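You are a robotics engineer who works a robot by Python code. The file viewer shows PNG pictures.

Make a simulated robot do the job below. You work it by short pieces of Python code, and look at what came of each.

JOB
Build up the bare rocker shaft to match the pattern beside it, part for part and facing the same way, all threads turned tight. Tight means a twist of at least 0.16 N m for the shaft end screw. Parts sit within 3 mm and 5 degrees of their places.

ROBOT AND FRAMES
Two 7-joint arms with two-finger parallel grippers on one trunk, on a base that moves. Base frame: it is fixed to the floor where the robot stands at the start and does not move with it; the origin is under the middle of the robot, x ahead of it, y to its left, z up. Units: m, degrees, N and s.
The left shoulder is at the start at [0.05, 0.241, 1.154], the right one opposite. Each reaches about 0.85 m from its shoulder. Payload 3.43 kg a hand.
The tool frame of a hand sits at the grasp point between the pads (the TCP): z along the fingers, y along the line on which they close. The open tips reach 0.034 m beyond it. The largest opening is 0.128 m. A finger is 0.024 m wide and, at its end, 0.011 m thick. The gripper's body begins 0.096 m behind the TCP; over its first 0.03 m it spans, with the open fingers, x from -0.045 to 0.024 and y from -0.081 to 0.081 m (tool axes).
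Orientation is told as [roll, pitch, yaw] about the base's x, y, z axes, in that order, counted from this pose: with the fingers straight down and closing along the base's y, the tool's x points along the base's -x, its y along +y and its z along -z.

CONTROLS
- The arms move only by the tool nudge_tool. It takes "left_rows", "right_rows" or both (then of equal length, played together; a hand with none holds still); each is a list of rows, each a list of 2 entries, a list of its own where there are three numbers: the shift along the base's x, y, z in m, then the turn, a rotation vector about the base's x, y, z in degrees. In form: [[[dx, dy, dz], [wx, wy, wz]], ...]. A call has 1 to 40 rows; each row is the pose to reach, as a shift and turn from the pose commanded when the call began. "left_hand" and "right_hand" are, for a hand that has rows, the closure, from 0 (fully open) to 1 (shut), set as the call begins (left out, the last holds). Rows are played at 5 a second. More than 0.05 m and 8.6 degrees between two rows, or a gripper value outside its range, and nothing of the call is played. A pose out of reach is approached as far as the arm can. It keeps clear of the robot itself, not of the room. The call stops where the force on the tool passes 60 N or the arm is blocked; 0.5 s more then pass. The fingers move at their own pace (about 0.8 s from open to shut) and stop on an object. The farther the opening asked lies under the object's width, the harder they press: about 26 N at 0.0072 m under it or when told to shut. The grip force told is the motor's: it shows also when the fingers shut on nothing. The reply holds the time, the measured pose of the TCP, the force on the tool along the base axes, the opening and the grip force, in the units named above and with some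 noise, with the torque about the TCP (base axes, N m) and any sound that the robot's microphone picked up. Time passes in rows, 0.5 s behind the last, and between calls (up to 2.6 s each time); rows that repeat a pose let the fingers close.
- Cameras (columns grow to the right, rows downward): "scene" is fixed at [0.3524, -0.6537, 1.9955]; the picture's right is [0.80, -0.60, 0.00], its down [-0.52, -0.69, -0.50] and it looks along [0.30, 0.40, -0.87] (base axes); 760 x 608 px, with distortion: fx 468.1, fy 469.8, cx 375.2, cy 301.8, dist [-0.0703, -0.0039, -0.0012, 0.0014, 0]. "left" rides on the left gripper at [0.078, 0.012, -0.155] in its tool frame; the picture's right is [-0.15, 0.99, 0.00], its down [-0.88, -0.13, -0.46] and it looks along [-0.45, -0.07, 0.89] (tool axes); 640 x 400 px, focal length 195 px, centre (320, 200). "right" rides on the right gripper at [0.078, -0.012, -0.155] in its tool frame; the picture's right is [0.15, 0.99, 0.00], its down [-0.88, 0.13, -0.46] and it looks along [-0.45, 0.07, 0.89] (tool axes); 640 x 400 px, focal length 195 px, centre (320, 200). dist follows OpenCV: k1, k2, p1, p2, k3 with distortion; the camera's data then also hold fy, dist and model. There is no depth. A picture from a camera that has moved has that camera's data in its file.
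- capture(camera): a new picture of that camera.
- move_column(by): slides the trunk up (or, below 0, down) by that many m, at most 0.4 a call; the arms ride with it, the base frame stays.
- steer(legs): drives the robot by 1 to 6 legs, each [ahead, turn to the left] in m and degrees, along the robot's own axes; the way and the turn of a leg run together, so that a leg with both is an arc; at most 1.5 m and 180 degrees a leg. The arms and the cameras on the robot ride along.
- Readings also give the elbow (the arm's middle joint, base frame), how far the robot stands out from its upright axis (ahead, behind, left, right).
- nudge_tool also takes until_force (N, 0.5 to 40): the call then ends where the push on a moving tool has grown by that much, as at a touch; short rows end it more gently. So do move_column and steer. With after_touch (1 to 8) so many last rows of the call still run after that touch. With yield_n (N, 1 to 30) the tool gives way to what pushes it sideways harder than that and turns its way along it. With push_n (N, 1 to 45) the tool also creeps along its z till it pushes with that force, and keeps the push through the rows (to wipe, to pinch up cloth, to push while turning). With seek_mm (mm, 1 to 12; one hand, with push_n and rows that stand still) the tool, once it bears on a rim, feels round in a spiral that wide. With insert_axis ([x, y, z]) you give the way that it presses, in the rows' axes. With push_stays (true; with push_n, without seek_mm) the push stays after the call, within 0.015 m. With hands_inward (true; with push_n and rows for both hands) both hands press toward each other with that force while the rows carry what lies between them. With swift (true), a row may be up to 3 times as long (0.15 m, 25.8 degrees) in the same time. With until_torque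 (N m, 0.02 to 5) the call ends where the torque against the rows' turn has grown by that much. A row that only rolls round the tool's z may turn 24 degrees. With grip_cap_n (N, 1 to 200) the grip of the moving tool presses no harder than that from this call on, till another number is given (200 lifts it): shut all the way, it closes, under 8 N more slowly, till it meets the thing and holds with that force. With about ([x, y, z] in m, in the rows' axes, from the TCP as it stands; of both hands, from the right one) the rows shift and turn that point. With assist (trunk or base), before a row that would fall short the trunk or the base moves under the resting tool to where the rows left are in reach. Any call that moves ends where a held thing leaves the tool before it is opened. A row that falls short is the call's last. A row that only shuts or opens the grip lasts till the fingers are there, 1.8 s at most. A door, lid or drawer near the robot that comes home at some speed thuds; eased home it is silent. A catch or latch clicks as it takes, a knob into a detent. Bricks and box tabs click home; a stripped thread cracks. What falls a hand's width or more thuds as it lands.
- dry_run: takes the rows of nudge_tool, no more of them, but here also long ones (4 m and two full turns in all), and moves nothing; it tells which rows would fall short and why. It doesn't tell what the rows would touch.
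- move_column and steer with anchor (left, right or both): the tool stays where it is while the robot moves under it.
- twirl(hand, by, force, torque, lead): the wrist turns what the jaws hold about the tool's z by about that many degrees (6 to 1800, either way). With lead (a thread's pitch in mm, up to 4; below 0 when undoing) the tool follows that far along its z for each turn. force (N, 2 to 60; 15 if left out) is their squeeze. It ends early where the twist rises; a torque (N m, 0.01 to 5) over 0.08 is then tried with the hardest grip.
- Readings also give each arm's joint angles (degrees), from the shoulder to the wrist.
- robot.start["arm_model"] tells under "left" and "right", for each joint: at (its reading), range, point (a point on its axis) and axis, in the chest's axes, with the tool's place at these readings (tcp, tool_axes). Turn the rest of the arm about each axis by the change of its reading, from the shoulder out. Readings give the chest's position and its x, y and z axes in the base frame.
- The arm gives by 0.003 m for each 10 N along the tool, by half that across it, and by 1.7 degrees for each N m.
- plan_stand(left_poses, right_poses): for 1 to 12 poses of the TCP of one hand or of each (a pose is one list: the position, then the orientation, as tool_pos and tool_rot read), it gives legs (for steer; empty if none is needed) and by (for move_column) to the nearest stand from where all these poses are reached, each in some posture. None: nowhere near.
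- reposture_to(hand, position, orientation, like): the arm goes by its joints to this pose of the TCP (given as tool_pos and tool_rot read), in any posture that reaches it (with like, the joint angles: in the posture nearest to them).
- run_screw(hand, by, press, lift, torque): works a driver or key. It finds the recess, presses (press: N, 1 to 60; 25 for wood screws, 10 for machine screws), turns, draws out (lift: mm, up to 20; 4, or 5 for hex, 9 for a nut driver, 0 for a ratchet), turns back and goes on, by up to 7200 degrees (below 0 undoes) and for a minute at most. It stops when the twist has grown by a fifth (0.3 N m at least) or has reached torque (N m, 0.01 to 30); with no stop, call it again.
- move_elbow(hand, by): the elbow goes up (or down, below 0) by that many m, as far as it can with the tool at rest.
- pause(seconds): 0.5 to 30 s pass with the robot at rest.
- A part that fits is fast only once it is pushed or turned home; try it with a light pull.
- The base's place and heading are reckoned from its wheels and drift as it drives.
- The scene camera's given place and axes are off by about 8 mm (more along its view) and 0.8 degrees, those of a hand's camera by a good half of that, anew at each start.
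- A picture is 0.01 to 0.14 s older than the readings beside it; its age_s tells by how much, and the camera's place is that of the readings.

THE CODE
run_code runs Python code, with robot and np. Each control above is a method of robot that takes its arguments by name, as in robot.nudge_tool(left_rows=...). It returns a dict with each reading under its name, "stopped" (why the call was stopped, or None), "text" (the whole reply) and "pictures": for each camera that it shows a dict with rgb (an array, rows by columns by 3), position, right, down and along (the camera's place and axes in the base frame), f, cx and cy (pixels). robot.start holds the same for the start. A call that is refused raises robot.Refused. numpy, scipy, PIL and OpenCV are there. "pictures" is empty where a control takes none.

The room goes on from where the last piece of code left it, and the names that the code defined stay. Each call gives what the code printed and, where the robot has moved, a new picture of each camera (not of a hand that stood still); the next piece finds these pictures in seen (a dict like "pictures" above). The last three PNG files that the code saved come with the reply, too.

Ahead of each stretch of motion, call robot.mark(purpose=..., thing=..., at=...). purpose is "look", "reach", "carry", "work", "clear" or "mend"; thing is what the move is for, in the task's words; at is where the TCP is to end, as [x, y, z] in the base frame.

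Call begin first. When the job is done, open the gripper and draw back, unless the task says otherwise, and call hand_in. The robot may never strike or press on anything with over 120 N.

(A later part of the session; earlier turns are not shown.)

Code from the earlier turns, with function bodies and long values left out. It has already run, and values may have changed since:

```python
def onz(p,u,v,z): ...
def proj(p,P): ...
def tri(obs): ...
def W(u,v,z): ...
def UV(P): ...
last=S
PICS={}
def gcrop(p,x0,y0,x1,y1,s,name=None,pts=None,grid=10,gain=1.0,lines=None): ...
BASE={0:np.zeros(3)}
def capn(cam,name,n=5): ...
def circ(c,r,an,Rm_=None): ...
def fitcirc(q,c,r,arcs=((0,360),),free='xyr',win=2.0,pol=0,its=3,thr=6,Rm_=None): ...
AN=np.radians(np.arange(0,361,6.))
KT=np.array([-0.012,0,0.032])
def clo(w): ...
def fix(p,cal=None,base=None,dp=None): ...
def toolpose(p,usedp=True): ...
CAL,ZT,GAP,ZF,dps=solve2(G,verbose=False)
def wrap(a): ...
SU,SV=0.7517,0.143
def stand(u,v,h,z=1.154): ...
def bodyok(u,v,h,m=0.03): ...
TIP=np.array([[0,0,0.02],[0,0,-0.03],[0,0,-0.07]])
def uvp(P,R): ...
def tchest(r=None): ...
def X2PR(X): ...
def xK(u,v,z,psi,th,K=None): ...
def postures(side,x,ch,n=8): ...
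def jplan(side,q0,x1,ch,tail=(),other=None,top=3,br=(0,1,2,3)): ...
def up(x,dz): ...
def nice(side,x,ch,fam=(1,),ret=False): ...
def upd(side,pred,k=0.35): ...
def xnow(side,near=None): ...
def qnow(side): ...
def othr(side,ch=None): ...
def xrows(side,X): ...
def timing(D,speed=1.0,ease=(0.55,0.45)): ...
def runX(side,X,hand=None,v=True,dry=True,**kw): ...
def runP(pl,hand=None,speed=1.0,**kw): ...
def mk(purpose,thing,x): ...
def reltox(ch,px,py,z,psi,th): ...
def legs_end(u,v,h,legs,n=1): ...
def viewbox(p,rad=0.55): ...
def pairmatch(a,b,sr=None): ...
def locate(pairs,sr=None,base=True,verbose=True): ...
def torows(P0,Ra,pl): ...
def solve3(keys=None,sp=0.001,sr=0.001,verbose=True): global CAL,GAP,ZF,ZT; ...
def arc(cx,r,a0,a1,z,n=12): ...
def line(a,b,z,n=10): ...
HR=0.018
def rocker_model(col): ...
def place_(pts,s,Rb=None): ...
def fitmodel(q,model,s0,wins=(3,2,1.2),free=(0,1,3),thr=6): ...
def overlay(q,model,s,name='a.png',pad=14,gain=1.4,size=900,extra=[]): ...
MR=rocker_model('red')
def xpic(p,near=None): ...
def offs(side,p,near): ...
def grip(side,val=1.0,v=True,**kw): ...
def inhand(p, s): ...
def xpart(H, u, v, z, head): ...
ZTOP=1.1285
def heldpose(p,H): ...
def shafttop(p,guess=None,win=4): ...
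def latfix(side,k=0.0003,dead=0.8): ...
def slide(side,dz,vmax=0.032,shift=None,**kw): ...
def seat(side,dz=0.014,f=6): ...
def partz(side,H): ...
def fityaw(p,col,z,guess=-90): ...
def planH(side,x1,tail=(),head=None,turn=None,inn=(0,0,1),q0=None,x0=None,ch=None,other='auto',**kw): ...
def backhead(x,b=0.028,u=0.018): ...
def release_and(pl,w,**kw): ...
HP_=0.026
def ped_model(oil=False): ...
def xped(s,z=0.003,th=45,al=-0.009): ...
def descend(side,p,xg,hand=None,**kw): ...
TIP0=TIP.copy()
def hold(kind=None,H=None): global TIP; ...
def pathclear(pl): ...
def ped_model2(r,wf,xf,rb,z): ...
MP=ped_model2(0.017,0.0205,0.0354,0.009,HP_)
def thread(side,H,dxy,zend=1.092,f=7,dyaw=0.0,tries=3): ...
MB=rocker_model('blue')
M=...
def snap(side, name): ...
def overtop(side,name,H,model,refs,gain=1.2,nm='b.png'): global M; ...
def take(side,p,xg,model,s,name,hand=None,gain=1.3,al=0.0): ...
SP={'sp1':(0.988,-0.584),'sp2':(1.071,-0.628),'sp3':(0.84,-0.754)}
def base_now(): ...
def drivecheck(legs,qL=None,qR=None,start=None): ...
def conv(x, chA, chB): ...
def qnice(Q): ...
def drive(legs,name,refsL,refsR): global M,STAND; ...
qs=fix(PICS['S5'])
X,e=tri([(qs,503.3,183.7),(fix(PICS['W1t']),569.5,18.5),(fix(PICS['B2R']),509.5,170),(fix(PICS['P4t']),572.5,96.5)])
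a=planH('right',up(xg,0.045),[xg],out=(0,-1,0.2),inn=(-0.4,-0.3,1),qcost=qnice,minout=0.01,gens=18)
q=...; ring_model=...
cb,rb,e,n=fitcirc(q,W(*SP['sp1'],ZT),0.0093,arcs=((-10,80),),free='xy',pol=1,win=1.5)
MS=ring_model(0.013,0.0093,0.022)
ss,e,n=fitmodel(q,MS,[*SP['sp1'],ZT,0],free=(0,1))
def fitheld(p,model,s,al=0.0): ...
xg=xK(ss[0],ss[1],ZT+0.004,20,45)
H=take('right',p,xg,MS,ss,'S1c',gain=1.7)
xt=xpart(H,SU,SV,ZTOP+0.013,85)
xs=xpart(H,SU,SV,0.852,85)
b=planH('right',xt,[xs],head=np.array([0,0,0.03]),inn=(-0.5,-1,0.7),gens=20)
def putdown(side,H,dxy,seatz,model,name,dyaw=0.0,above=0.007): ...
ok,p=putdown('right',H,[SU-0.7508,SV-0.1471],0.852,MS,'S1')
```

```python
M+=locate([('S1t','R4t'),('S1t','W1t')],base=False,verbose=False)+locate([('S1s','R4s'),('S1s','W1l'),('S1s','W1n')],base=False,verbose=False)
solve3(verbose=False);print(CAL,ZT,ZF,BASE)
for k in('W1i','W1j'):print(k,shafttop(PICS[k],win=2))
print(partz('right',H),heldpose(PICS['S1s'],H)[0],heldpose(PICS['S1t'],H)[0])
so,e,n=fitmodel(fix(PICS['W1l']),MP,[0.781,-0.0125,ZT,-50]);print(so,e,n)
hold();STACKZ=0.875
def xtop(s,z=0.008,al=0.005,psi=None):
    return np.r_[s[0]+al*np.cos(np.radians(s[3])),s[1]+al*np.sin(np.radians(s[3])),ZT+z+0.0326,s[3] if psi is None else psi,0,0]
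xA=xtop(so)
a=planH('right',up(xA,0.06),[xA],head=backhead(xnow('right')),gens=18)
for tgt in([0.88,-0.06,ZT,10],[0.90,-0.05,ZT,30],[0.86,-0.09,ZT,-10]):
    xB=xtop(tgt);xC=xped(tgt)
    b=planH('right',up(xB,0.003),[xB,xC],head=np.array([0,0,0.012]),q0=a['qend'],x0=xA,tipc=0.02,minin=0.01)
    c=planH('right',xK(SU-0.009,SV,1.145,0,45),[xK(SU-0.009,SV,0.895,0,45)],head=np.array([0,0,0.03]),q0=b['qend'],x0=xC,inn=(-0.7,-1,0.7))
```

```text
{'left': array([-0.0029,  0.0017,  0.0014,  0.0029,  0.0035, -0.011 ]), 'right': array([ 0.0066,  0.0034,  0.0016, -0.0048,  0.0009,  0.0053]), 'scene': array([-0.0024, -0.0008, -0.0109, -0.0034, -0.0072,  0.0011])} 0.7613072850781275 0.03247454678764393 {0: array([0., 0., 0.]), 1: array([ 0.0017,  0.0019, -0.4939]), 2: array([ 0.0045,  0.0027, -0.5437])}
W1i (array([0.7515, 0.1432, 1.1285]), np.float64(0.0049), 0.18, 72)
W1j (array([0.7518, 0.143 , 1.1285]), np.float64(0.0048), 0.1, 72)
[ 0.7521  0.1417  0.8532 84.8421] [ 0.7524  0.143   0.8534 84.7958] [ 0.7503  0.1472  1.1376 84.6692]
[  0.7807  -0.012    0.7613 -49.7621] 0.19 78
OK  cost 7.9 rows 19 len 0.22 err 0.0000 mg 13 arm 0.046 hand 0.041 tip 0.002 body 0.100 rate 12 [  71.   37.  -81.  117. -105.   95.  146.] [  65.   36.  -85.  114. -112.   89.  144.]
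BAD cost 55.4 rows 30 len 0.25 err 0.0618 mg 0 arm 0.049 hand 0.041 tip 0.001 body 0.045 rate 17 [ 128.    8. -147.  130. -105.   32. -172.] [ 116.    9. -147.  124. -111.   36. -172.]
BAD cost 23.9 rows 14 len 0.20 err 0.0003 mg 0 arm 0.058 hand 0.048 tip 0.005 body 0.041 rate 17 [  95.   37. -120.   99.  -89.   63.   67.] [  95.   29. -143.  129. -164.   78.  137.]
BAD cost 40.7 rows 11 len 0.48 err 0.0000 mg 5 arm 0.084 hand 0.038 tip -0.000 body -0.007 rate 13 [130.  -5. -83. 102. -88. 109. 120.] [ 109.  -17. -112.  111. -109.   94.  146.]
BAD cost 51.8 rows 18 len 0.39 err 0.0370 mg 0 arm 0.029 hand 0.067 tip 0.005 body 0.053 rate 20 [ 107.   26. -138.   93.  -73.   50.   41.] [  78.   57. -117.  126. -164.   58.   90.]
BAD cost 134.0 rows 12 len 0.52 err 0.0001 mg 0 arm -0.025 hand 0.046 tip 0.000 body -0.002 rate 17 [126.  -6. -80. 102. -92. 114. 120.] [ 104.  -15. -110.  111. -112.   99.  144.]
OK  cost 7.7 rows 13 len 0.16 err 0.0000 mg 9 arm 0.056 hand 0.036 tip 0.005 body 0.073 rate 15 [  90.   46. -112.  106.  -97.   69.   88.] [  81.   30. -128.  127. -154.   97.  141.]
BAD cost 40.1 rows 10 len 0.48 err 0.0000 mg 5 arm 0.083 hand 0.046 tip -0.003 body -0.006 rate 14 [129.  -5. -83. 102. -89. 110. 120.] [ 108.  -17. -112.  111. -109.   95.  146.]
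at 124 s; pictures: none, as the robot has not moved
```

```python
legs=[[-0.10,3]];e_=legs_end(*base_now()[:3],legs)[-1];X2=stand(*e_,1.16);print(e_,bodyok(*e_))
xA=xtop(so)
qA=nice('right',xA,X2,ret=True);print(qA)
for tgt in([0.88,-0.06,ZT,10],[0.86,-0.08,ZT,-5],[0.84,-0.06,ZT,10]):
    xB=xtop(tgt);xC=xped(tgt)
    b=planH('right',up(xB,0.003),[xB,xC],head=np.array([0,0,0.012]),q0=qA[1],x0=xA,tipc=0.02,minin=0.01,ch=X2,turn=0,other=None)
    c=planH('right',xK(SU-0.009,SV,1.145,0,45),[xK(SU-0.009,SV,0.895,0,45)],head=np.array([0,0,0.03]),q0=b['qend'],x0=xC,inn=(-0.7,-1,0.7),ch=X2,other=None)
for nm,x_ in[('sp3',xK(*SP['sp3'],0.77,-20,45)),('sp3',xK(*SP['sp3'],0.77,10,45)),('red3',xK(1.066,-0.022,0.764,-5,45)),('red3',xK(1.066,-0.022,0.764,-5,52)),('ped1',xK(0.709,-0.186,0.764,165,45))]:print(nm,nice('right',x_,X2,(1,3),True))
for nm,x_ in[('blueL',xK(0.821,0.493,0.763,-12,45)),('redL',xK(0.7045,0.508,0.763,70,45)),('top',xK(SU,SV,1.15,-87,45)),('bot',xK(SU,SV,0.88,-87,45))]:
    print(nm);postures('left',x_,X2)
```

```text
(np.float64(0.2954614238882304), np.float64(-0.042848219409530125), np.float64(20.25113592153458)) True
(np.float64(1.9177426157409667), array([  81.9432,   32.6832, -101.2124,   93.8441,  -98.0677,   75.0334,  132.9048]))
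OK  cost 10.7 rows 13 len 0.18 err 0.0000 mg 6 arm 0.081 hand 0.044 tip 0.005 body 0.087 rate 20 [  97.   28. -126.   74.  -73.   61.   50.] [  97.   32. -140.  113. -158.   64.  128.]
OK  cost 14.9 rows 11 len 0.49 err 0.0000 mg 10 arm 0.086 hand 0.046 tip -0.000 body 0.014 rate 11 [127.  -1. -93.  91. -95. 102. 107.] [ 106.   -8. -115.  100. -115.   89.  131.]
OK  cost 3.6 rows 6 len 0.11 err 0.0000 mg 10 arm 0.084 hand 0.052 tip 0.005 body 0.095 rate 14 [  85.   38. -104.   82.  -92.   73.   70.] [  81.   36. -120.  114. -154.   84.  124.]
OK  cost 12.3 rows 10 len 0.48 err 0.0000 mg 10 arm 0.086 hand 0.046 tip -0.001 body 0.018 rate 13 [124.  -1. -89.  91. -99. 105. 106.] [ 102.   -6. -112.  100. -119.   93.  129.]
OK  cost 12.3 rows 13 len 0.14 err 0.0000 mg 5 arm 0.089 hand 0.038 tip 0.002 body 0.090 rate 20 [ 100.   30. -129.   85.  -76.   58.   58.] [  97.   29. -142.  120. -159.   70.  133.]
OK  cost 14.1 rows 11 len 0.49 err 0.0000 mg 9 arm 0.086 hand 0.046 tip 0.000 body 0.016 rate 12 [126.  -1. -91.  91. -97. 103. 106.] [ 104.   -7. -114.  100. -117.   91.  131.]
sp3 (np.float64(1.7813235559302225), array([  23.9278,   98.8367,  -91.6113,   63.9148,   63.0904,   15.1093, -114.5996]))
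sp3 (-1, None)
red3 (np.float64(1.3091073632107235), array([  81.5925,   17.1487, -117.9095,   55.8907, -133.0938,   51.1677,   95.1967]))
red3 (np.float64(1.0785879267015104), array([  82.3645,   15.9029, -124.867 ,   59.6797, -142.4282,   52.5865,  109.1526]))
ped1 (np.float64(1.077639083047174), array([  87.5728,   50.3036, -125.4472,   77.9826,  -44.1159,   81.44  , -134.8439]))
blueL
 branch 0 n 43 best 1.9 [ 35.  24.  -4.  62.  53. -64. 134.] el [0.38 0.38 0.94] D 0.54
 branch 1 n 36 best 2.7 [ 66.  49. -88.  62. -68.  28. -39.] el [0.37 0.48 1.07] D 0.54
redL
 branch 0 n 24 best 1.7 [  76.   43. -107.   92.   33.  -80.  -63.] el [0.41 0.47 1.1 ] D 0.45
 branch 1 n 14 best 1.2 [  86.   40. -122.   92. -140.   75.  124.] el [0.43 0.46 1.13] D 0.45
top
 branch 0 n 11 best 1.3 [106.  27. -81.  66. 137. -88. 122.] el [0.47 0.41 1.24] D 0.53
 branch 1 n 17 best 1.7 [ 120.   26. -108.   66.  -22.   81.  -70.] el [0.45 0.4  1.3 ] D 0.53
bot
 branch 0 n 17 best 1.4 [ 58.  24. -51.  76.  97. -86. 114.] el [0.46 0.39 1.02] D 0.51
 branch 1 n 20 best 1.4 [ 58.  24. -51.  76. -83.  86. -66.] el [0.46 0.39 1.02] D 0.51
at 124 s; pictures: none, as the robot has not moved
```

```python
xh=up(xA,0.065);xtr=conv(xh,X2,tchest());print(xtr)
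a=planH('right',xtr,head=backhead(xnow('right')),inn=(0,0,1),minin=0.01,gens=18)
drivecheck(legs,qR=a['q'])
if a['ok']:
    mk('reach','pedestal with the oil union',xA);release_and(a,0.033)
    drive(legs,'B3',['L4b','W1h','B2L','B1L'],['W1l','W1n','P4t'])
    p=PICS['B3R'];q=fix(p);so,e,n=fitmodel(q,MP,so);print(so,e,n);overlay(q,MP,so,gain=1.0,pad=25)
```

```text
[  0.8794  -0.0093   0.8673 -52.7621   0.       0.    ]
OK  cost 8.1 rows 19 len 0.23 err 0.0000 mg 13 arm 0.046 hand 0.047 tip -0.001 body 0.096 rate 13 [  74.   34.  -79.   97. -103.   94.  132.] [  74.   34.  -79.   97. -103.   94.  132.]
BAD cost 70.0 rows 29 len 0.32 err 0.1011 mg 0 arm 0.045 hand 0.047 tip 0.003 body 0.051 rate 22 [ 123.   13. -147.  121. -109.   37. -172.] [ 123.   13. -147.  121. -109.   37. -172.]
end [ 0.295 -0.043 20.251] {'left': array([0.229, 0.184, 0.13 ]), 'right': array([0.083, 0.063, 0.087])} body 0.033
t 129.2 stopped: None
right [ 0.8795 -0.0112  0.867 ] [0.2, -0.1, 145.1] F [ 0.3  0.4 -0.4] M [0.01, -0.02, 0.0] w 0.0326 g 0.1 q [  74.   34.  -78.   98. -103.   94.  132.] el [ 0.8  -0.3   1.08]
base [0.3703, 0.1049, 34.9] chest z 1.1572 []
  q-pred [-0.  0.  1.  0.  0.  1. -0.]
t 130.6 stopped: None
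left [0.5311 0.4976 0.9034] [-0.3, 44.7, -136.5] F [-0.5 -0.8 -0.7] M [0.03, -0.03, 0.02] w 0.0504 g 0.0 q [ 19. 108. -50. 135.  24. -34. -95.] el [0.14 0.48 1.24]
right [ 0.7827 -0.0155  0.8663] [0.0, 0.0, 148.5] F [-0.1  0.3  0.3] M [0.0, 0.0, 0.03] w 0.0326 g 0.0 q [  73.   34.  -78.   98. -103.   94.  131.] el [ 0.72 -0.31  1.09]
base [0.2927, 0.0451, 38.1] chest z 1.1576 []
{('B3L', 'L4b'): (53, 0.13), ('B3L', 'W1h'): (35, 0.09), ('B3L', 'B2L'): (77, 0.15), ('B3L', 'B1L'): (91, 0.16), ('B3R', 'W1l'): (52, 0.16), ('B3R', 'W1n'): (53, 0.17), ('B3R', 'P4t'): (38, 0.16)}
B3L [ 0.7 -0.2  0.2  0.1 -1.2 -0.9]
B3R [-0.7  0.2  0.6 -1.8  0.6  1.4]
BASE [ 0.0027  0.0041 -0.6635]
base [ 0.292 -0.043 20.379  1.158] stands out [0.537, 0.28, 0.608, 0.465]
[  0.7825  -0.0139   0.7613 -49.6159] 0.17 78
at 131 s; pictures: scene, right, left, a.png
```

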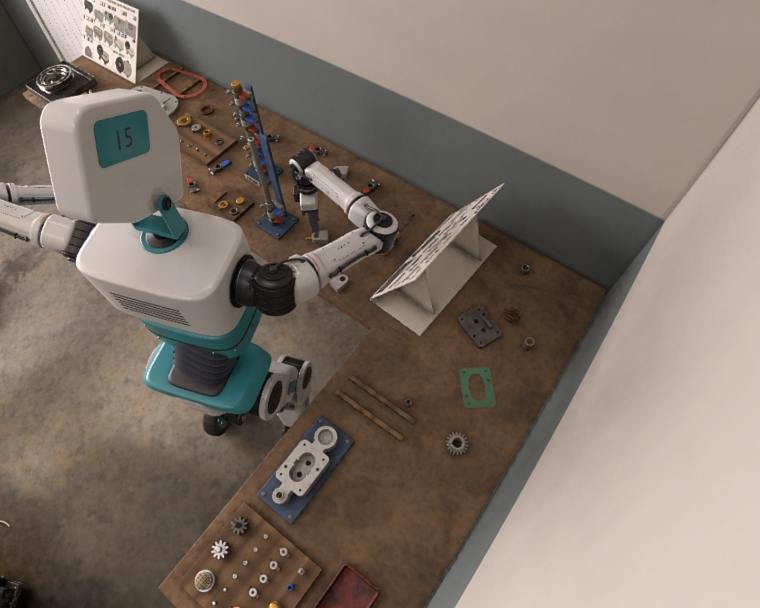

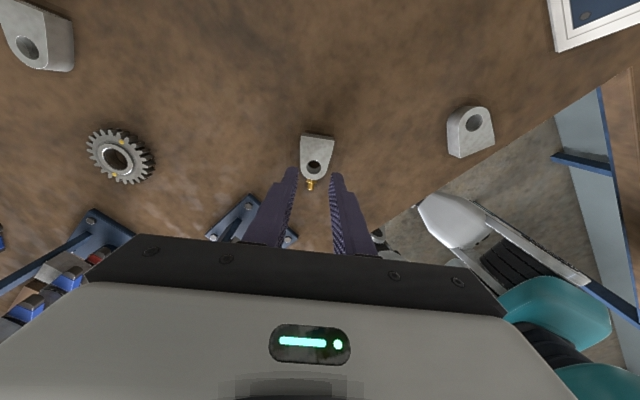

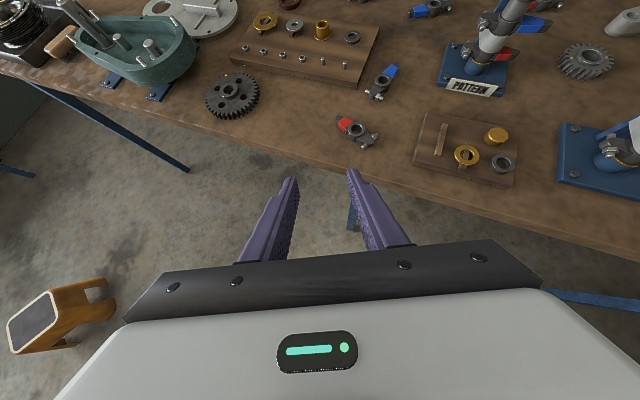

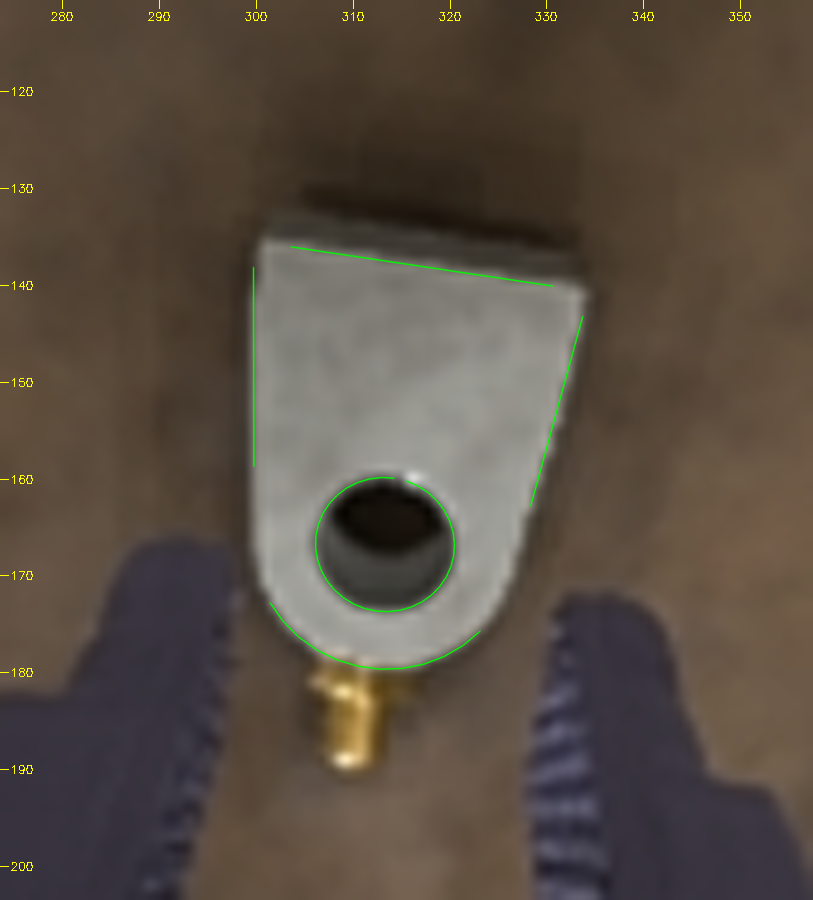

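```python
obs=[]
for k in('W1l','B3R','W1n','P4s'):
    qq=fix(PICS[k]);s_,e,n=fitmodel(qq,MP,so,wins=(3,2,1.2));obs.append((qq,*proj(qq,W(s_[0],s_[1],s_[2]+HP_))))
X,e=tri(obs);print('ped top',UV(X),e,UV(X)[2]-ZT)
obs=[]
for k in('W1h','B2L','B3L','B1L','W1n'):
    qq=fix(PICS[k]);s_,e,n=fitmodel(qq,MR,[0.7045,0.508,ZT,66],wins=(3,2,1.2));obs.append((qq,*proj(qq,W(s_[0],s_[1],s_[2]+HR))));print(k,s_,e,n)
X,e=tri(obs);print('rocker top',UV(X),e,UV(X)[2]-ZT)
sbl,e,n=fitmodel(fix(PICS['B2L']),MB,[0.821,0.493,ZT,-15]);print(sbl,e,n)
xg=xK(sbl[0],sbl[1],ZT+0.0035,sbl[3]+2,45)
a=planH('left',up(xg,0.045),[xg],out=(1,0,0),minout=0.01)
ch=tchest();jj=jplan('left',qnow('left'),up(xg,0.06),ch,[xg],other=othr('left'),br=(1,),top=4)
xt=xK(SU,SV,1.145,-88,45);xs=xK(SU,SV,0.878,-88,45)
for q_ in(a['qend'],jj[0][3]):
    b=planH('left',xt,[xs],head=np.array([0,0,0.03]),q0=q_,x0=xg,inn=(-0.7,1,0.7),gens=18)
```

```text
ped top [ 0.782  -0.0133  0.7851] [0.0004, 0.0, 0.0005, 0.0009] 0.023774403938039868
W1h [ 0.7037  0.508   0.7613 67.119 ] 0.3 96
B2L [ 0.7041  0.5085  0.7613 68.3636] 0.2 96
B3L [ 0.7036  0.5082  0.7613 67.0106] 0.22 92
B1L [ 0.7033  0.5082  0.7613 65.6521] 0.29 91
W1n [ 0.7033  0.5074  0.7613 65.2527] 0.25 84
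rocker top [0.7039 0.5084 0.7788] [0.0001, 0.0004, 0.0001, 0.0001, 0.0004] 0.017496908121526933
[  0.8207   0.493    0.7613 -15.9745] 0.19 95
OK  cost 7.7 rows 11 len 0.31 err 0.0000 mg 12 arm 0.103 hand 0.067 tip 0.000 body 0.120 rate 18 [ 74.  51. -93.  65. -65.  32. -38.] [ 68.  48. -90.  59. -61.  30. -46.]
  J 3.3 [  90.   50. -118.   66.  -43.   26.  -47.] {'ca': 0.13, 'ch': 0.08, 'ct': 0.06, 'cb': 0.12, 'dev': 0.03, 'sink': 0.01, 'dq': 70.79, 'len': 0.31}
  J 3.4 [  85.   51. -109.   66.  -53.   28.  -42.] {'ca': 0.14, 'ch': 0.09, 'ct': 0.06, 'cb': 0.13, 'dev': 0.04, 'sink': 0.0, 'dq': 76.58, 'len': 0.31}
  J 3.4 [  80.   52. -100.   66.  -61.   31.  -38.] {'ca': 0.15, 'ch': 0.1, 'ct': 0.06, 'cb': 0.13, 'dev': 0.04, 'sink': 0.0, 'dq': 84.8, 'len': 0.31}
  J 3.4 [ 75.  52. -91.  66. -68.  34. -36.] {'ca': 0.15, 'ch': 0.11, 'ct': 0.06, 'cb': 0.13, 'dev': 0.05, 'sink': 0.0, 'dq': 92.06, 'len': 0.31}
OK  cost 9.9 rows 11 len 0.52 err 0.0000 mg 24 arm 0.065 hand 0.033 tip -0.000 body 0.022 rate 11 [103.  25. -77.  64. -46.  91. -59.] [ 78.  30. -85.  74. -57.  69. -74.]
OK  cost 9.9 rows 11 len 0.52 err 0.0000 mg 30 arm 0.065 hand 0.033 tip 0.000 body 0.022 rate 10 [114.  25. -96.  64. -31.  85. -66.] [  89.   29. -104.   74.  -40.   62.  -82.]
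at 131 s; pictures: none, as the robot has not moved
```

```python
HP_=0.024;MP=ped_model2(0.01715,0.0207,0.0357,0.0091,HP_)
mk('reach','second blue rocker',xg)
runP(a,hand=clo(0.044))
p=capn('left','BLh');M+=locate([('BLh','L4b'),('BLh','B2L'),('BLh','W1h')],base=False)
q=fix(p);sbl,e,n=fitmodel(q,MB,sbl,wins=(3,2,1.2));print(sbl,e,n);overlay(q,MB,sbl,pad=30)
```

```text
t 133.7 stopped: None
left [0.8066 0.495  0.8409] [-0.1, 45.3, -176.3] F [-0.3 -0.4 -0.7] M [-0.01, -0.02, -0.01] w 0.0442 g 0.0 q [ 74.  52. -93.  66. -65.  32. -38.] el [0.36 0.49 1.1 ]
base [0.2923, 0.0448, 38.2] chest z 1.1578 []
  q-pred [ 0.  0. -0.  1. -0. -1.  0.]
{('BLh', 'L4b'): (79, 0.11), ('BLh', 'B2L'): (79, 0.09), ('BLh', 'W1h'): (45, 0.11)}
BLh [ 1.1 -1.2  1.1 -0.  -0.2 -0.9]
BASE [ 0.0027  0.0041 -0.6635]
[  0.8206   0.4931   0.7613 -16.2595] 0.2 96
at 134 s; pictures: scene, left, a.png
```

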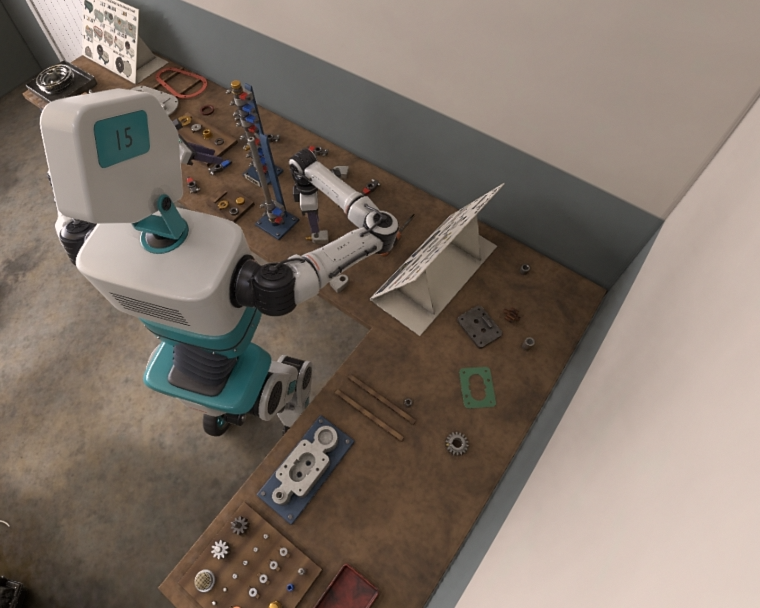

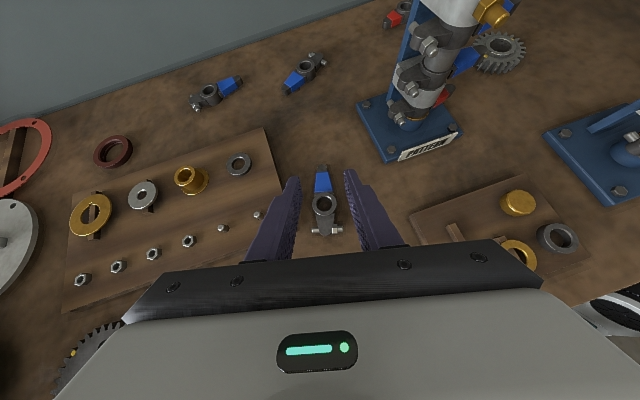

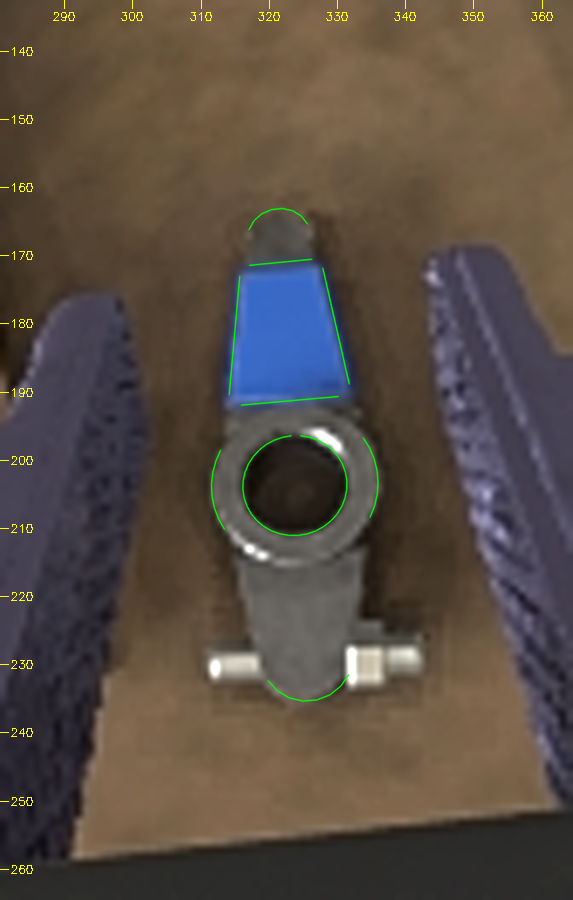

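```python
X,e=tri([(fix(PICS['L4b']),221.7,166),(fix(PICS['B2L']),342.5,136.8),(fix(PICS['W1h']),266,110)]);print('tray corner',UV(X),e)
xg=xK(sbl[0],sbl[1],ZT+0.003,sbl[3]+2,45)
P_,R_=X2PR(xg);F_=np.array([[x,-(0.022+t_),z] for x in(-.012,.012) for z,t_ in((0.032,.0115),(-0.011,0.0165),(-0.03,0.0165))])@R_.T+P_;print(F_)
```

```text
tray corner [0.8114 0.5383 0.7707] [0.0028, 0.0014, 0.0017]
[[0.8289 0.5256 0.7643]
 [0.8006 0.5379 0.7947]
 [0.7876 0.5412 0.8081]
 [0.8453 0.5214 0.7813]
 [0.8171 0.5337 0.8117]
 [0.8041 0.5371 0.8251]]
at 134 s; pictures: none, as the robot has not moved
```

```python
H=take('left',p,xg,MB,sbl,'BLc')
hold('rocker',H);STACKZ=0.875
xt=xpart(H,SU,SV,ZTOP+0.015,-90);xs=xpart(H,SU,SV,0.875,-90)
b=planH('left',xt,[xs],head=np.array([0,0,0.035]),inn=(-0.7,1,0.8),gens=20);print(pathclear(b))
if b['ok'] and abs(last['left_grip_width']-0.0293)<0.002 and abs(H[0][1])<0.0015:
    mk('carry','second blue rocker',xs);runP(b)
    p,s0,s1=overtop('left','BLt',H,MB,['W1t','P4t','B2R','W1j'])
```

```text
t 135.8 stopped: None
left [0.8075 0.4983 0.7957] [0.6, 45.0, -175.9] F [ 0.1 -0.4  0.9] M [0.05, -0.02, 0.0] w 0.0294 g 26.0 q [ 68.  48. -89.  59. -61.  31. -46.] el [0.37 0.48 1.07]
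base [0.2923, 0.0448, 38.2] chest z 1.1577 []
held [  0.8199   0.495    0.7613 -15.9714] 0.25 83 in tool [-0.0147 -0.0002  0.0337] yaw-psi -1.8
BAD cost 80.2 rows 13 len 0.60 err 0.0000 mg 20 arm 0.063 hand 0.032 tip -0.001 body -0.033 rate 11 [104.  24. -78.  63. -45.  91. -59.] [ 79.  30. -86.  73. -56.  69. -75.]
[ 19  32  65  62  74  95 114 131 144 120  96  75  63  48  25  14]
at 136 s; pictures: scene, left, a.png
```

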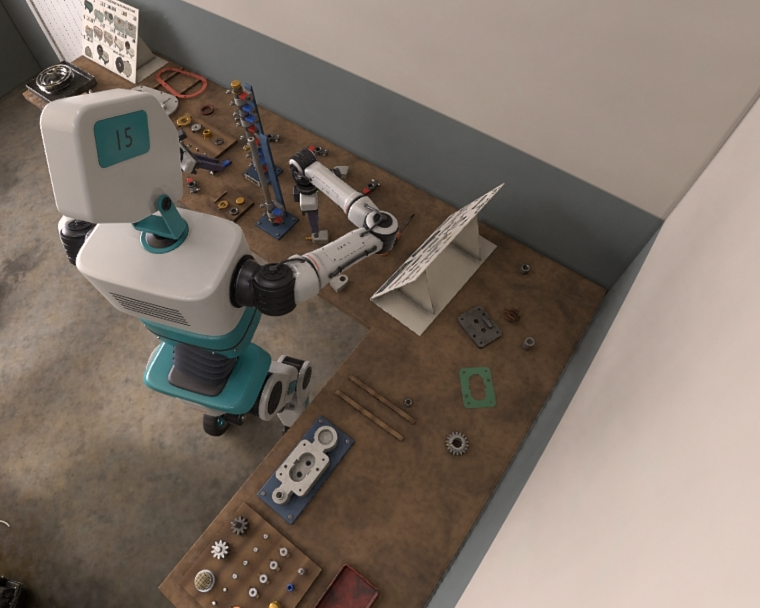

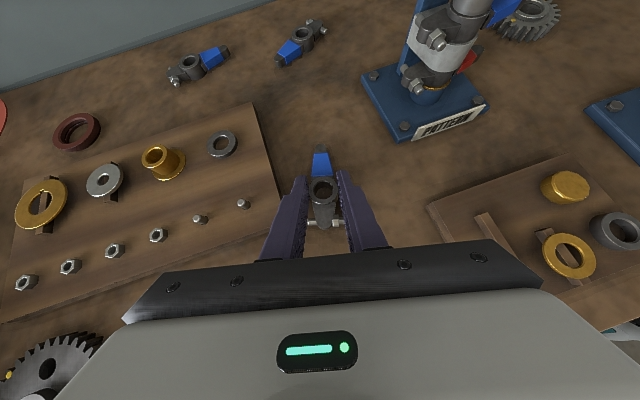

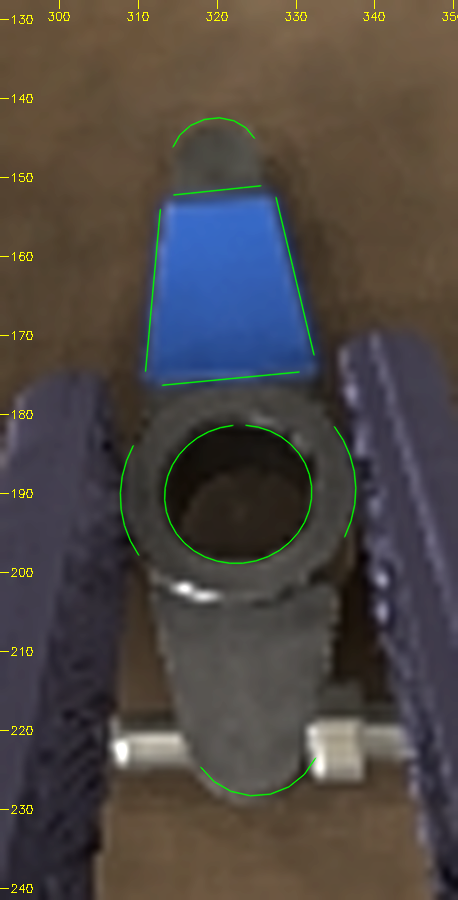

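```python
HL=H;hold()
p=PICS['B3R'];so,e,n=fitmodel(fix(p),MP,so);print(so,e,n)
xA=xtop(so)
mk('reach','pedestal with the oil union',xA)
descend('right',p,xA,hand=clo(0.052),v=False);grip('right')
p=snap('right','OLc');so2,e,n=fitmodel(fix(p),MP,np.r_[so[:2]+(xpic(p)-xA)[:2],so[2:]],wins=(4,3,2,1.2));overlay(fix(p),MP,so2,gain=1.0);H=inhand(p,so2);print(so2,e,n,H[0])
tgt=[0.86,-0.08,ZT,-5];xB=xpart(H,*tgt);xC=xped(tgt)
hold('ped',H)
b=planH('right',up(xB,0.004),[xB],head=np.array([0,0,0.012]),tipc=0.02,minin=0.012,turn=0);print(pathclear(b))
```

```text
[  0.782   -0.0134   0.7613 -49.6246] 0.19 78
t 139.3 stopped: None
right [ 0.7858 -0.0169  0.8034] [0.0, -0.1, 148.5] F [-0.6 -1.   2.9] M [0.01, 0.0, -0.01] w 0.0368 g 26.1 q [  68.   34.  -81.   94. -109.   87.  129.] el [ 0.71 -0.31  1.06]
base [0.2923, 0.0448, 38.2] chest z 1.1578 []
[  0.782   -0.0129   0.7613 -49.8422] 0.2 77 [-0.0049 -0.0001  0.0406]
OK  cost 2.7 rows 6 len 0.11 err 0.0000 mg 26 arm 0.054 hand 0.055 tip 0.000 body 0.096 rate 13 [  71.   39.  -82.   81. -104.   84.   67.] [  71.   39.  -82.   81. -104.   83.   67.]
[18 22 22 22 20 17 12  5]
at 139 s; pictures: scene, right, a.png
```

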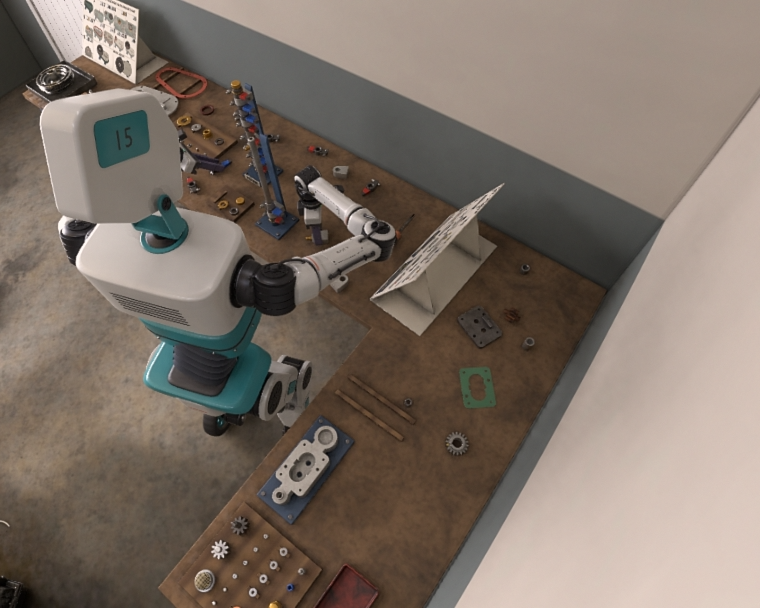

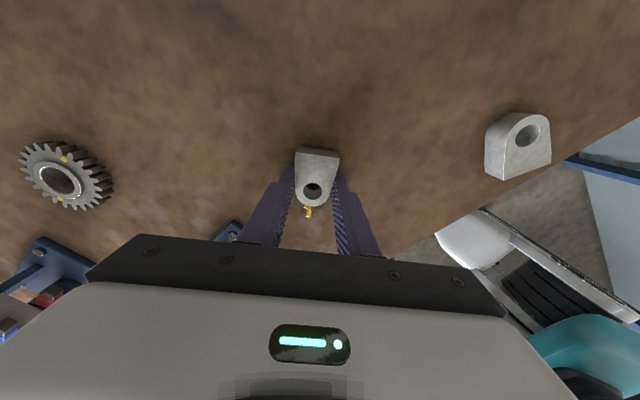

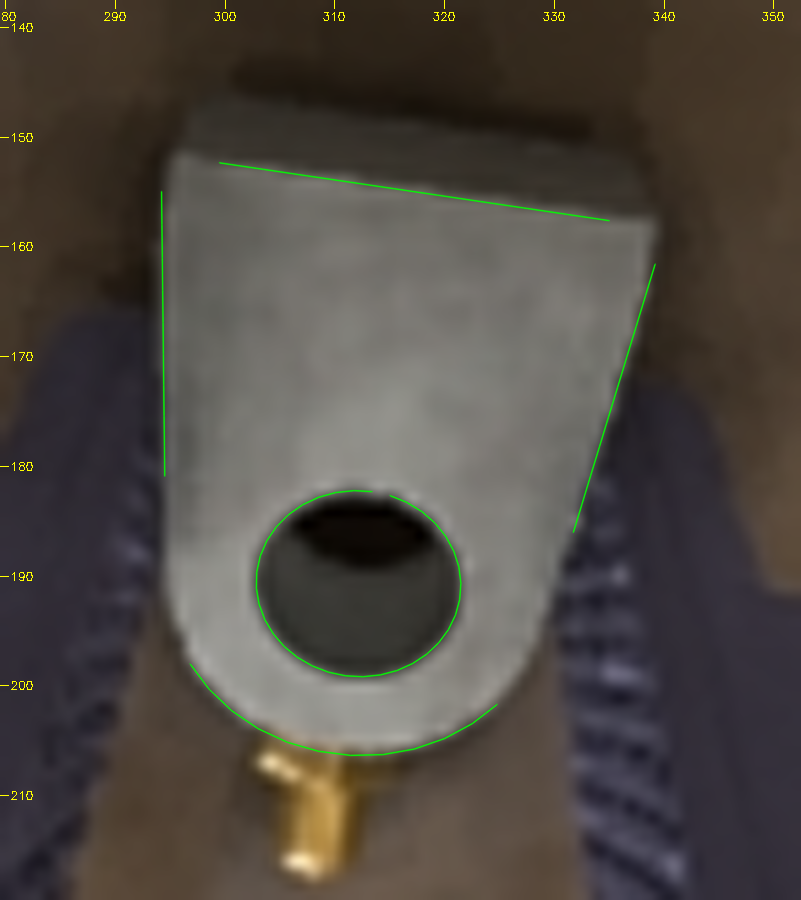

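```python
import inspect
print(xnow('left'),xnow('right'))
print(HL,H)
print(b['ok'], xB, xC, tgt)
```

```text
[  0.8068   0.4982   0.7956 -14.1665  44.9424   0.2152] [  0.7851  -0.0168   0.8019 -49.4975  -0.0402  -0.0324]
(array([-0.0147, -0.0002,  0.0337]), array([[ 0.7073,  0.0264,  0.7065],
       [ 0.0323, -0.9995,  0.005 ],
       [ 0.7062,  0.0193, -0.7077]])) (array([-0.0049, -0.0001,  0.0406]), array([[ 1.    ,  0.0062, -0.0013],
       [ 0.0062, -1.    , -0.0013],
       [-0.0013,  0.0013, -1.    ]]))
True [ 0.8649 -0.0806  0.8019 -4.6465 -0.0719 -0.0733] [ 0.8369 -0.078   0.7954 -5.     45.      0.    ] [0.86, -0.08, np.float64(0.7613072850781275), -5]
at 139 s; pictures: none, as the robot has not moved
```

```python
hold('ped',H)
mk('carry','oil pedestal',xB)
r=runP(b)
print(partz('right',H))
r=seat('right',0.012,f=5)
print(partz('right',H))
```

```text
t 141.3 stopped: None
right [ 0.8656 -0.0801  0.8054] [0.0, -0.1, -166.9] F [ 0.4  1.3 -1.5] M [-0.01, -0.01, -0.03] w 0.0368 g 25.9 q [  71.   39.  -82.   82. -104.   84.   68.] el [ 0.71 -0.34  1.08]
base [0.2923, 0.0448, 38.2] chest z 1.1577 []
  q-pred [-0.  0.  0.  0. -0.  0.  0.]
[ 0.8603 -0.0801  0.7648 -5.0229]
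t 142.4 stopped: stopped in row 3 (right hand): the force on the tool changed by as much as was asked; the commanded pose now lies on the row's line, as far along as the tool got
right [ 0.8667 -0.08    0.8026] [-0.1, -0.1, -167.0] F [-0.   0.2 -0.6] M [0.05, -0.03, -0.01] w 0.0368 g 25.9 q [  71.   39.  -82.   81. -104.   84.   67.] el [ 0.71 -0.33  1.08]
base [0.2923, 0.0448, 38.2] chest z 1.1577 []
[ 0.8619 -0.0796  0.7618 -5.1442]
at 142 s; pictures: scene, right
```

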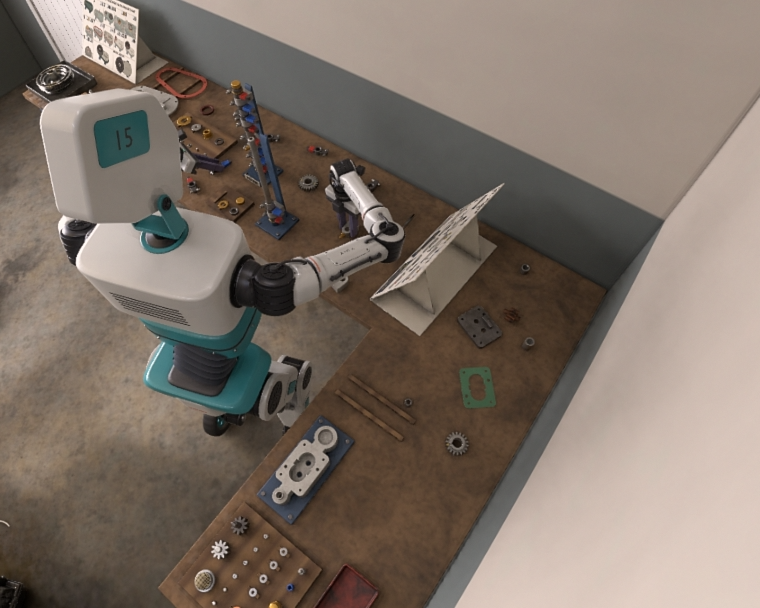

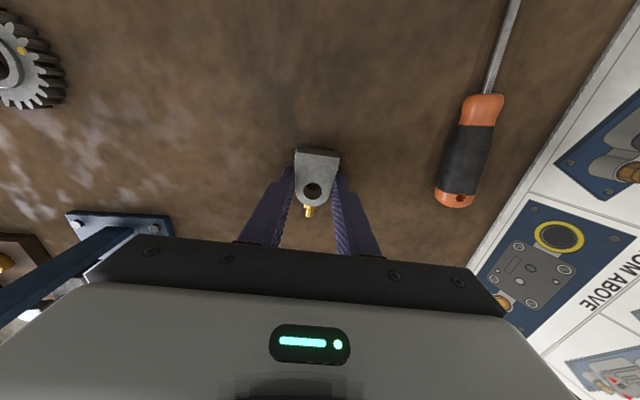

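```python
hold()
p=snap('right','O4d');s=partz('right',H);s[2]=ZT
s1,e,n=fitmodel(fix(p),MP,s,wins=(2.5,1.8,1.2));print(s,s1,e,n)
overlay(fix(p),MP,s1)
sO=s1.copy()
xC=xped(sO);x0=xnow('right')
t=np.linspace(0,1,40)[:,None]
D=x0+(xC-x0)*t
# keep the finger tips a little off the bench on the way
P_,R_=X2PR(D);low=(P_[:,None]+np.swapaxes(R_@TIP.T,1,2))[:,:,2].min(1)-ZT
print(np.round(low*1000,1))
print(TIP0,KT)
print(x0,xC)
```

```text
[ 0.8619 -0.0796  0.7613 -5.1442] [ 0.8618 -0.0796  0.7613 -5.0044] 0.19 78
[21.1 20.9 20.8 20.6 20.5 20.3 20.2 20.1 19.9 19.8 19.7 19.6 19.5 19.5 19.4 19.3 19.3 19.2 19.2 19.1 19.1 19.1 19.1 19.1 19.1 19.1 19.1 19.2 19.2 19.2 19.3
 19.3 19.4 19.4 19.5 19.6 19.7 19.8 19.9 20. ]
[[ 0.    0.    0.02]
 [ 0.    0.   -0.03]
 [ 0.    0.   -0.07]] [-0.012  0.     0.032]
[ 0.8668 -0.0802  0.8024 -4.7906 -0.0469 -0.147 ] [ 0.8387 -0.0776  0.7954 -5.0044 45.      0.    ]
at 142 s; pictures: a.png
```

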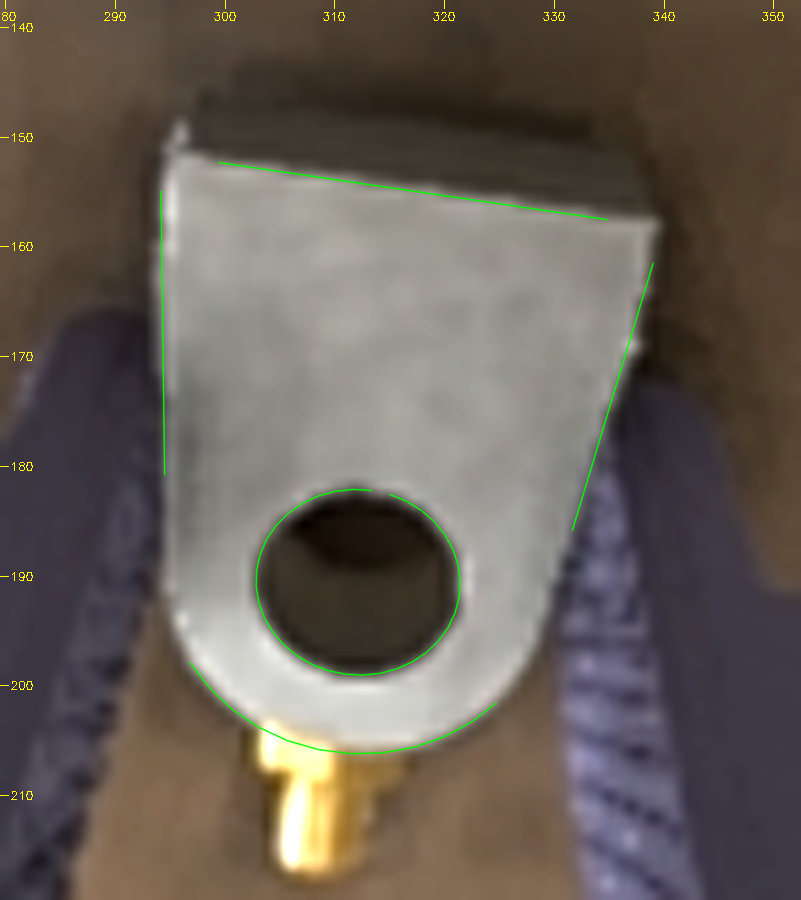

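```python
xg=xC+offs('right',p,xC[3]);print(xg-xC)
D=x0+(xg-x0)*t;D[:,2]+=0.004*np.sin(np.pi*t[:,0])
CORN=np.array([[0.012,0,0.034],[-0.012,0,0.034]])
P_,R_=X2PR(D);print(np.round(((P_[:,None]+np.swapaxes(R_@CORN.T,1,2))[:,:,2].min(1)-ZT)*1000,1))
X=np.vstack([x0,timing(D,ease=(0.4,0.45))]);print(len(X))
rows,end=xrows('right',X);d=robot.dry_run(right_rows=rows);print(d['text'])
```

```text
[ 0.      0.     -0.     -0.0183 -0.0133  0.0117]
[7.1 7.  7.  6.9 6.8 6.8 6.7 6.7 6.6 6.6 6.5 6.4 6.4 6.3 6.2 6.1 6.  5.9 5.8 5.7 5.5 5.4 5.2 5.  4.9 4.7 4.5 4.3 4.  3.8 3.6 3.3 3.1 2.9 2.6 2.4 2.2 2.  1.8
 1.6]
8
every row is in reach
at 142 s; pictures: scene
```

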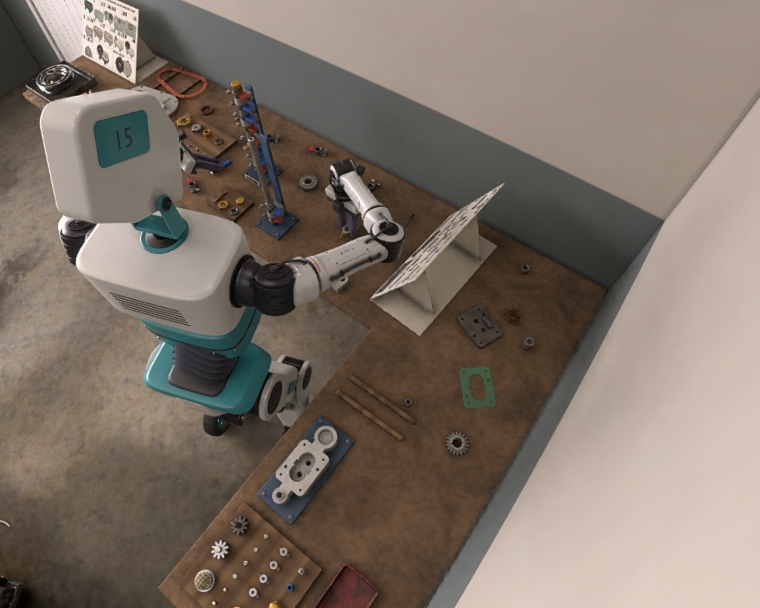

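```python
mk('reach','oil pedestal',xg)
r=runX('right',X,hand=clo(0.052))
p=snap('right','O4e');s1,e,n=fitmodel(fix(p),MP,sO,wins=(2.5,1.8,1.2));print(sO,s1,e,n)
overlay(fix(p),MP,s1);print(xped(s1),xpic(p))
```

```text
t 145.1 stopped: None
right [ 0.8366 -0.077   0.7946] [-0.1, 45.3, -167.3] F [-0.1  0.6 -0.5] M [-0.01, -0.04, 0.05] w 0.0518 g 0.2 q [  63.   41.  -97.  114. -164.   90.  109.] el [ 0.7  -0.35  1.04]
base [0.2923, 0.0448, 38.1] chest z 1.1577 []
[ 0.8618 -0.0796  0.7613 -5.0044] [ 0.8614 -0.0794  0.7613 -4.6432] 0.1 78
[ 0.8383 -0.0776  0.7954 -4.6432 45.      0.    ] [ 0.8381 -0.0772  0.7951 -5.0382 45.1821 -0.0985]
at 145 s; pictures: scene, right, a.png
```

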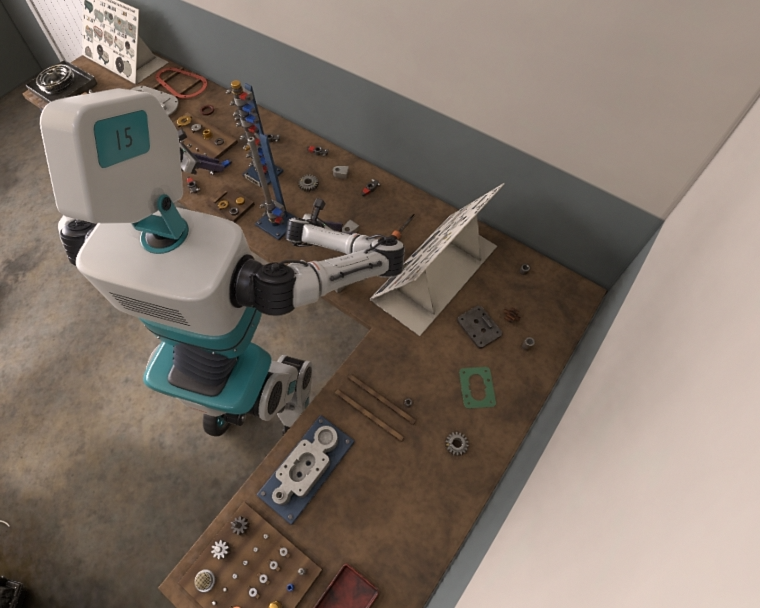

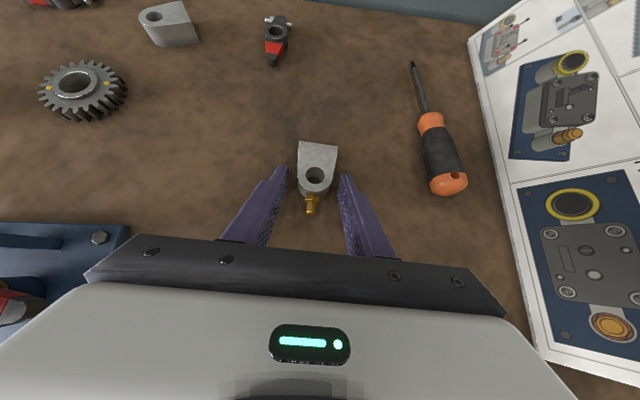

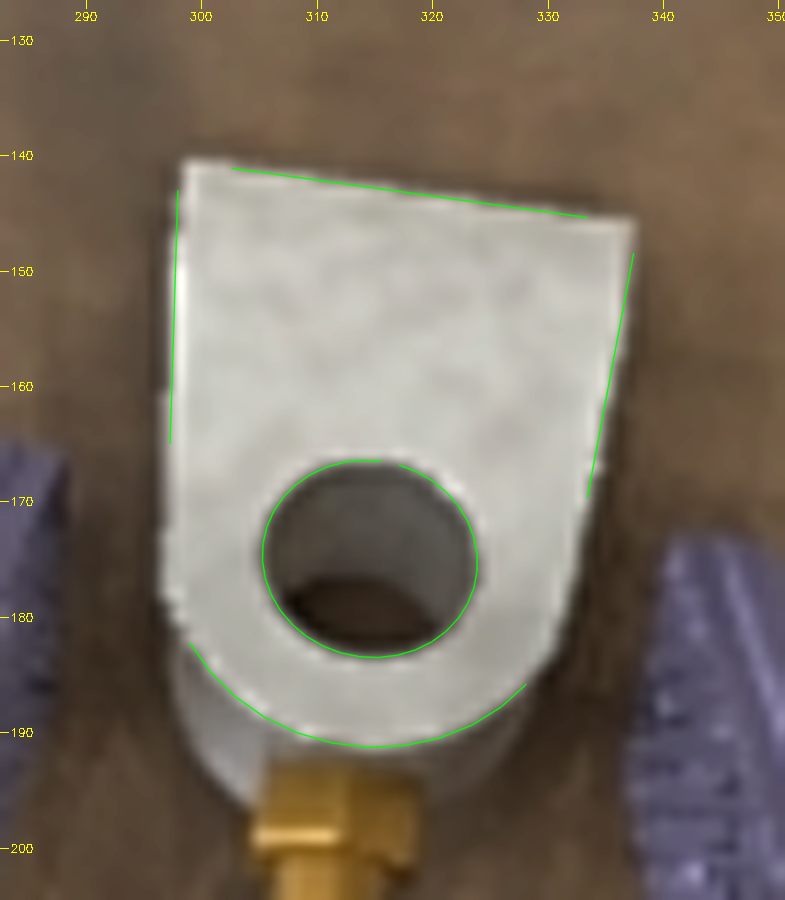

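```python
grip('right')
p=snap('right','O4f');s1,e,n=fitheld(p,MP,s1,0.009);overlay(fix(p),MP,s1)
HR=inhand(p,s1);print(s1,e,n,HR[0],wrap(s1[3]-xpic(p)[3]))
hold('rocker',HL);STACKZ=0.875
xt=xpart(HL,SU,SV,ZTOP+0.015,-90);xs=xpart(HL,SU,SV,0.875,-90)
pl=planH('left',xt,[xs],head=np.array([0,0,0.035]),inn=(-0.7,1,0.8),gens=20)
print(pl['ok'],pathclear(pl))
```

```text
t 146.2 stopped: None
right [ 0.8377 -0.0778  0.7944] [-0.1, 45.2, -167.3] F [ 0.1 -0.7  0.3] M [0.03, -0.02, -0.01] w 0.0344 g 26.1 q [  63.   41.  -97.  114. -163.   89.  109.] el [ 0.69 -0.35  1.04]
base [0.2923, 0.0448, 38.1] chest z 1.1577 []
[ 0.8611 -0.0793  0.7613 -4.6938] 0.1 78 [-0.0077 -0.0001  0.0401] 0.3696986211458295
OK  cost 13.6 rows 13 len 0.60 err 0.0000 mg 20 arm 0.063 hand 0.032 tip -0.001 body 0.017 rate 11 [104.  24. -78.  63. -45.  91. -59.] [ 79.  30. -86.  73. -56.  69. -75.]
True [ 19  32  65  62  74  95 114 131 144 120  96  75  63  48  25  14]
at 146 s; pictures: scene, right, a.png
```

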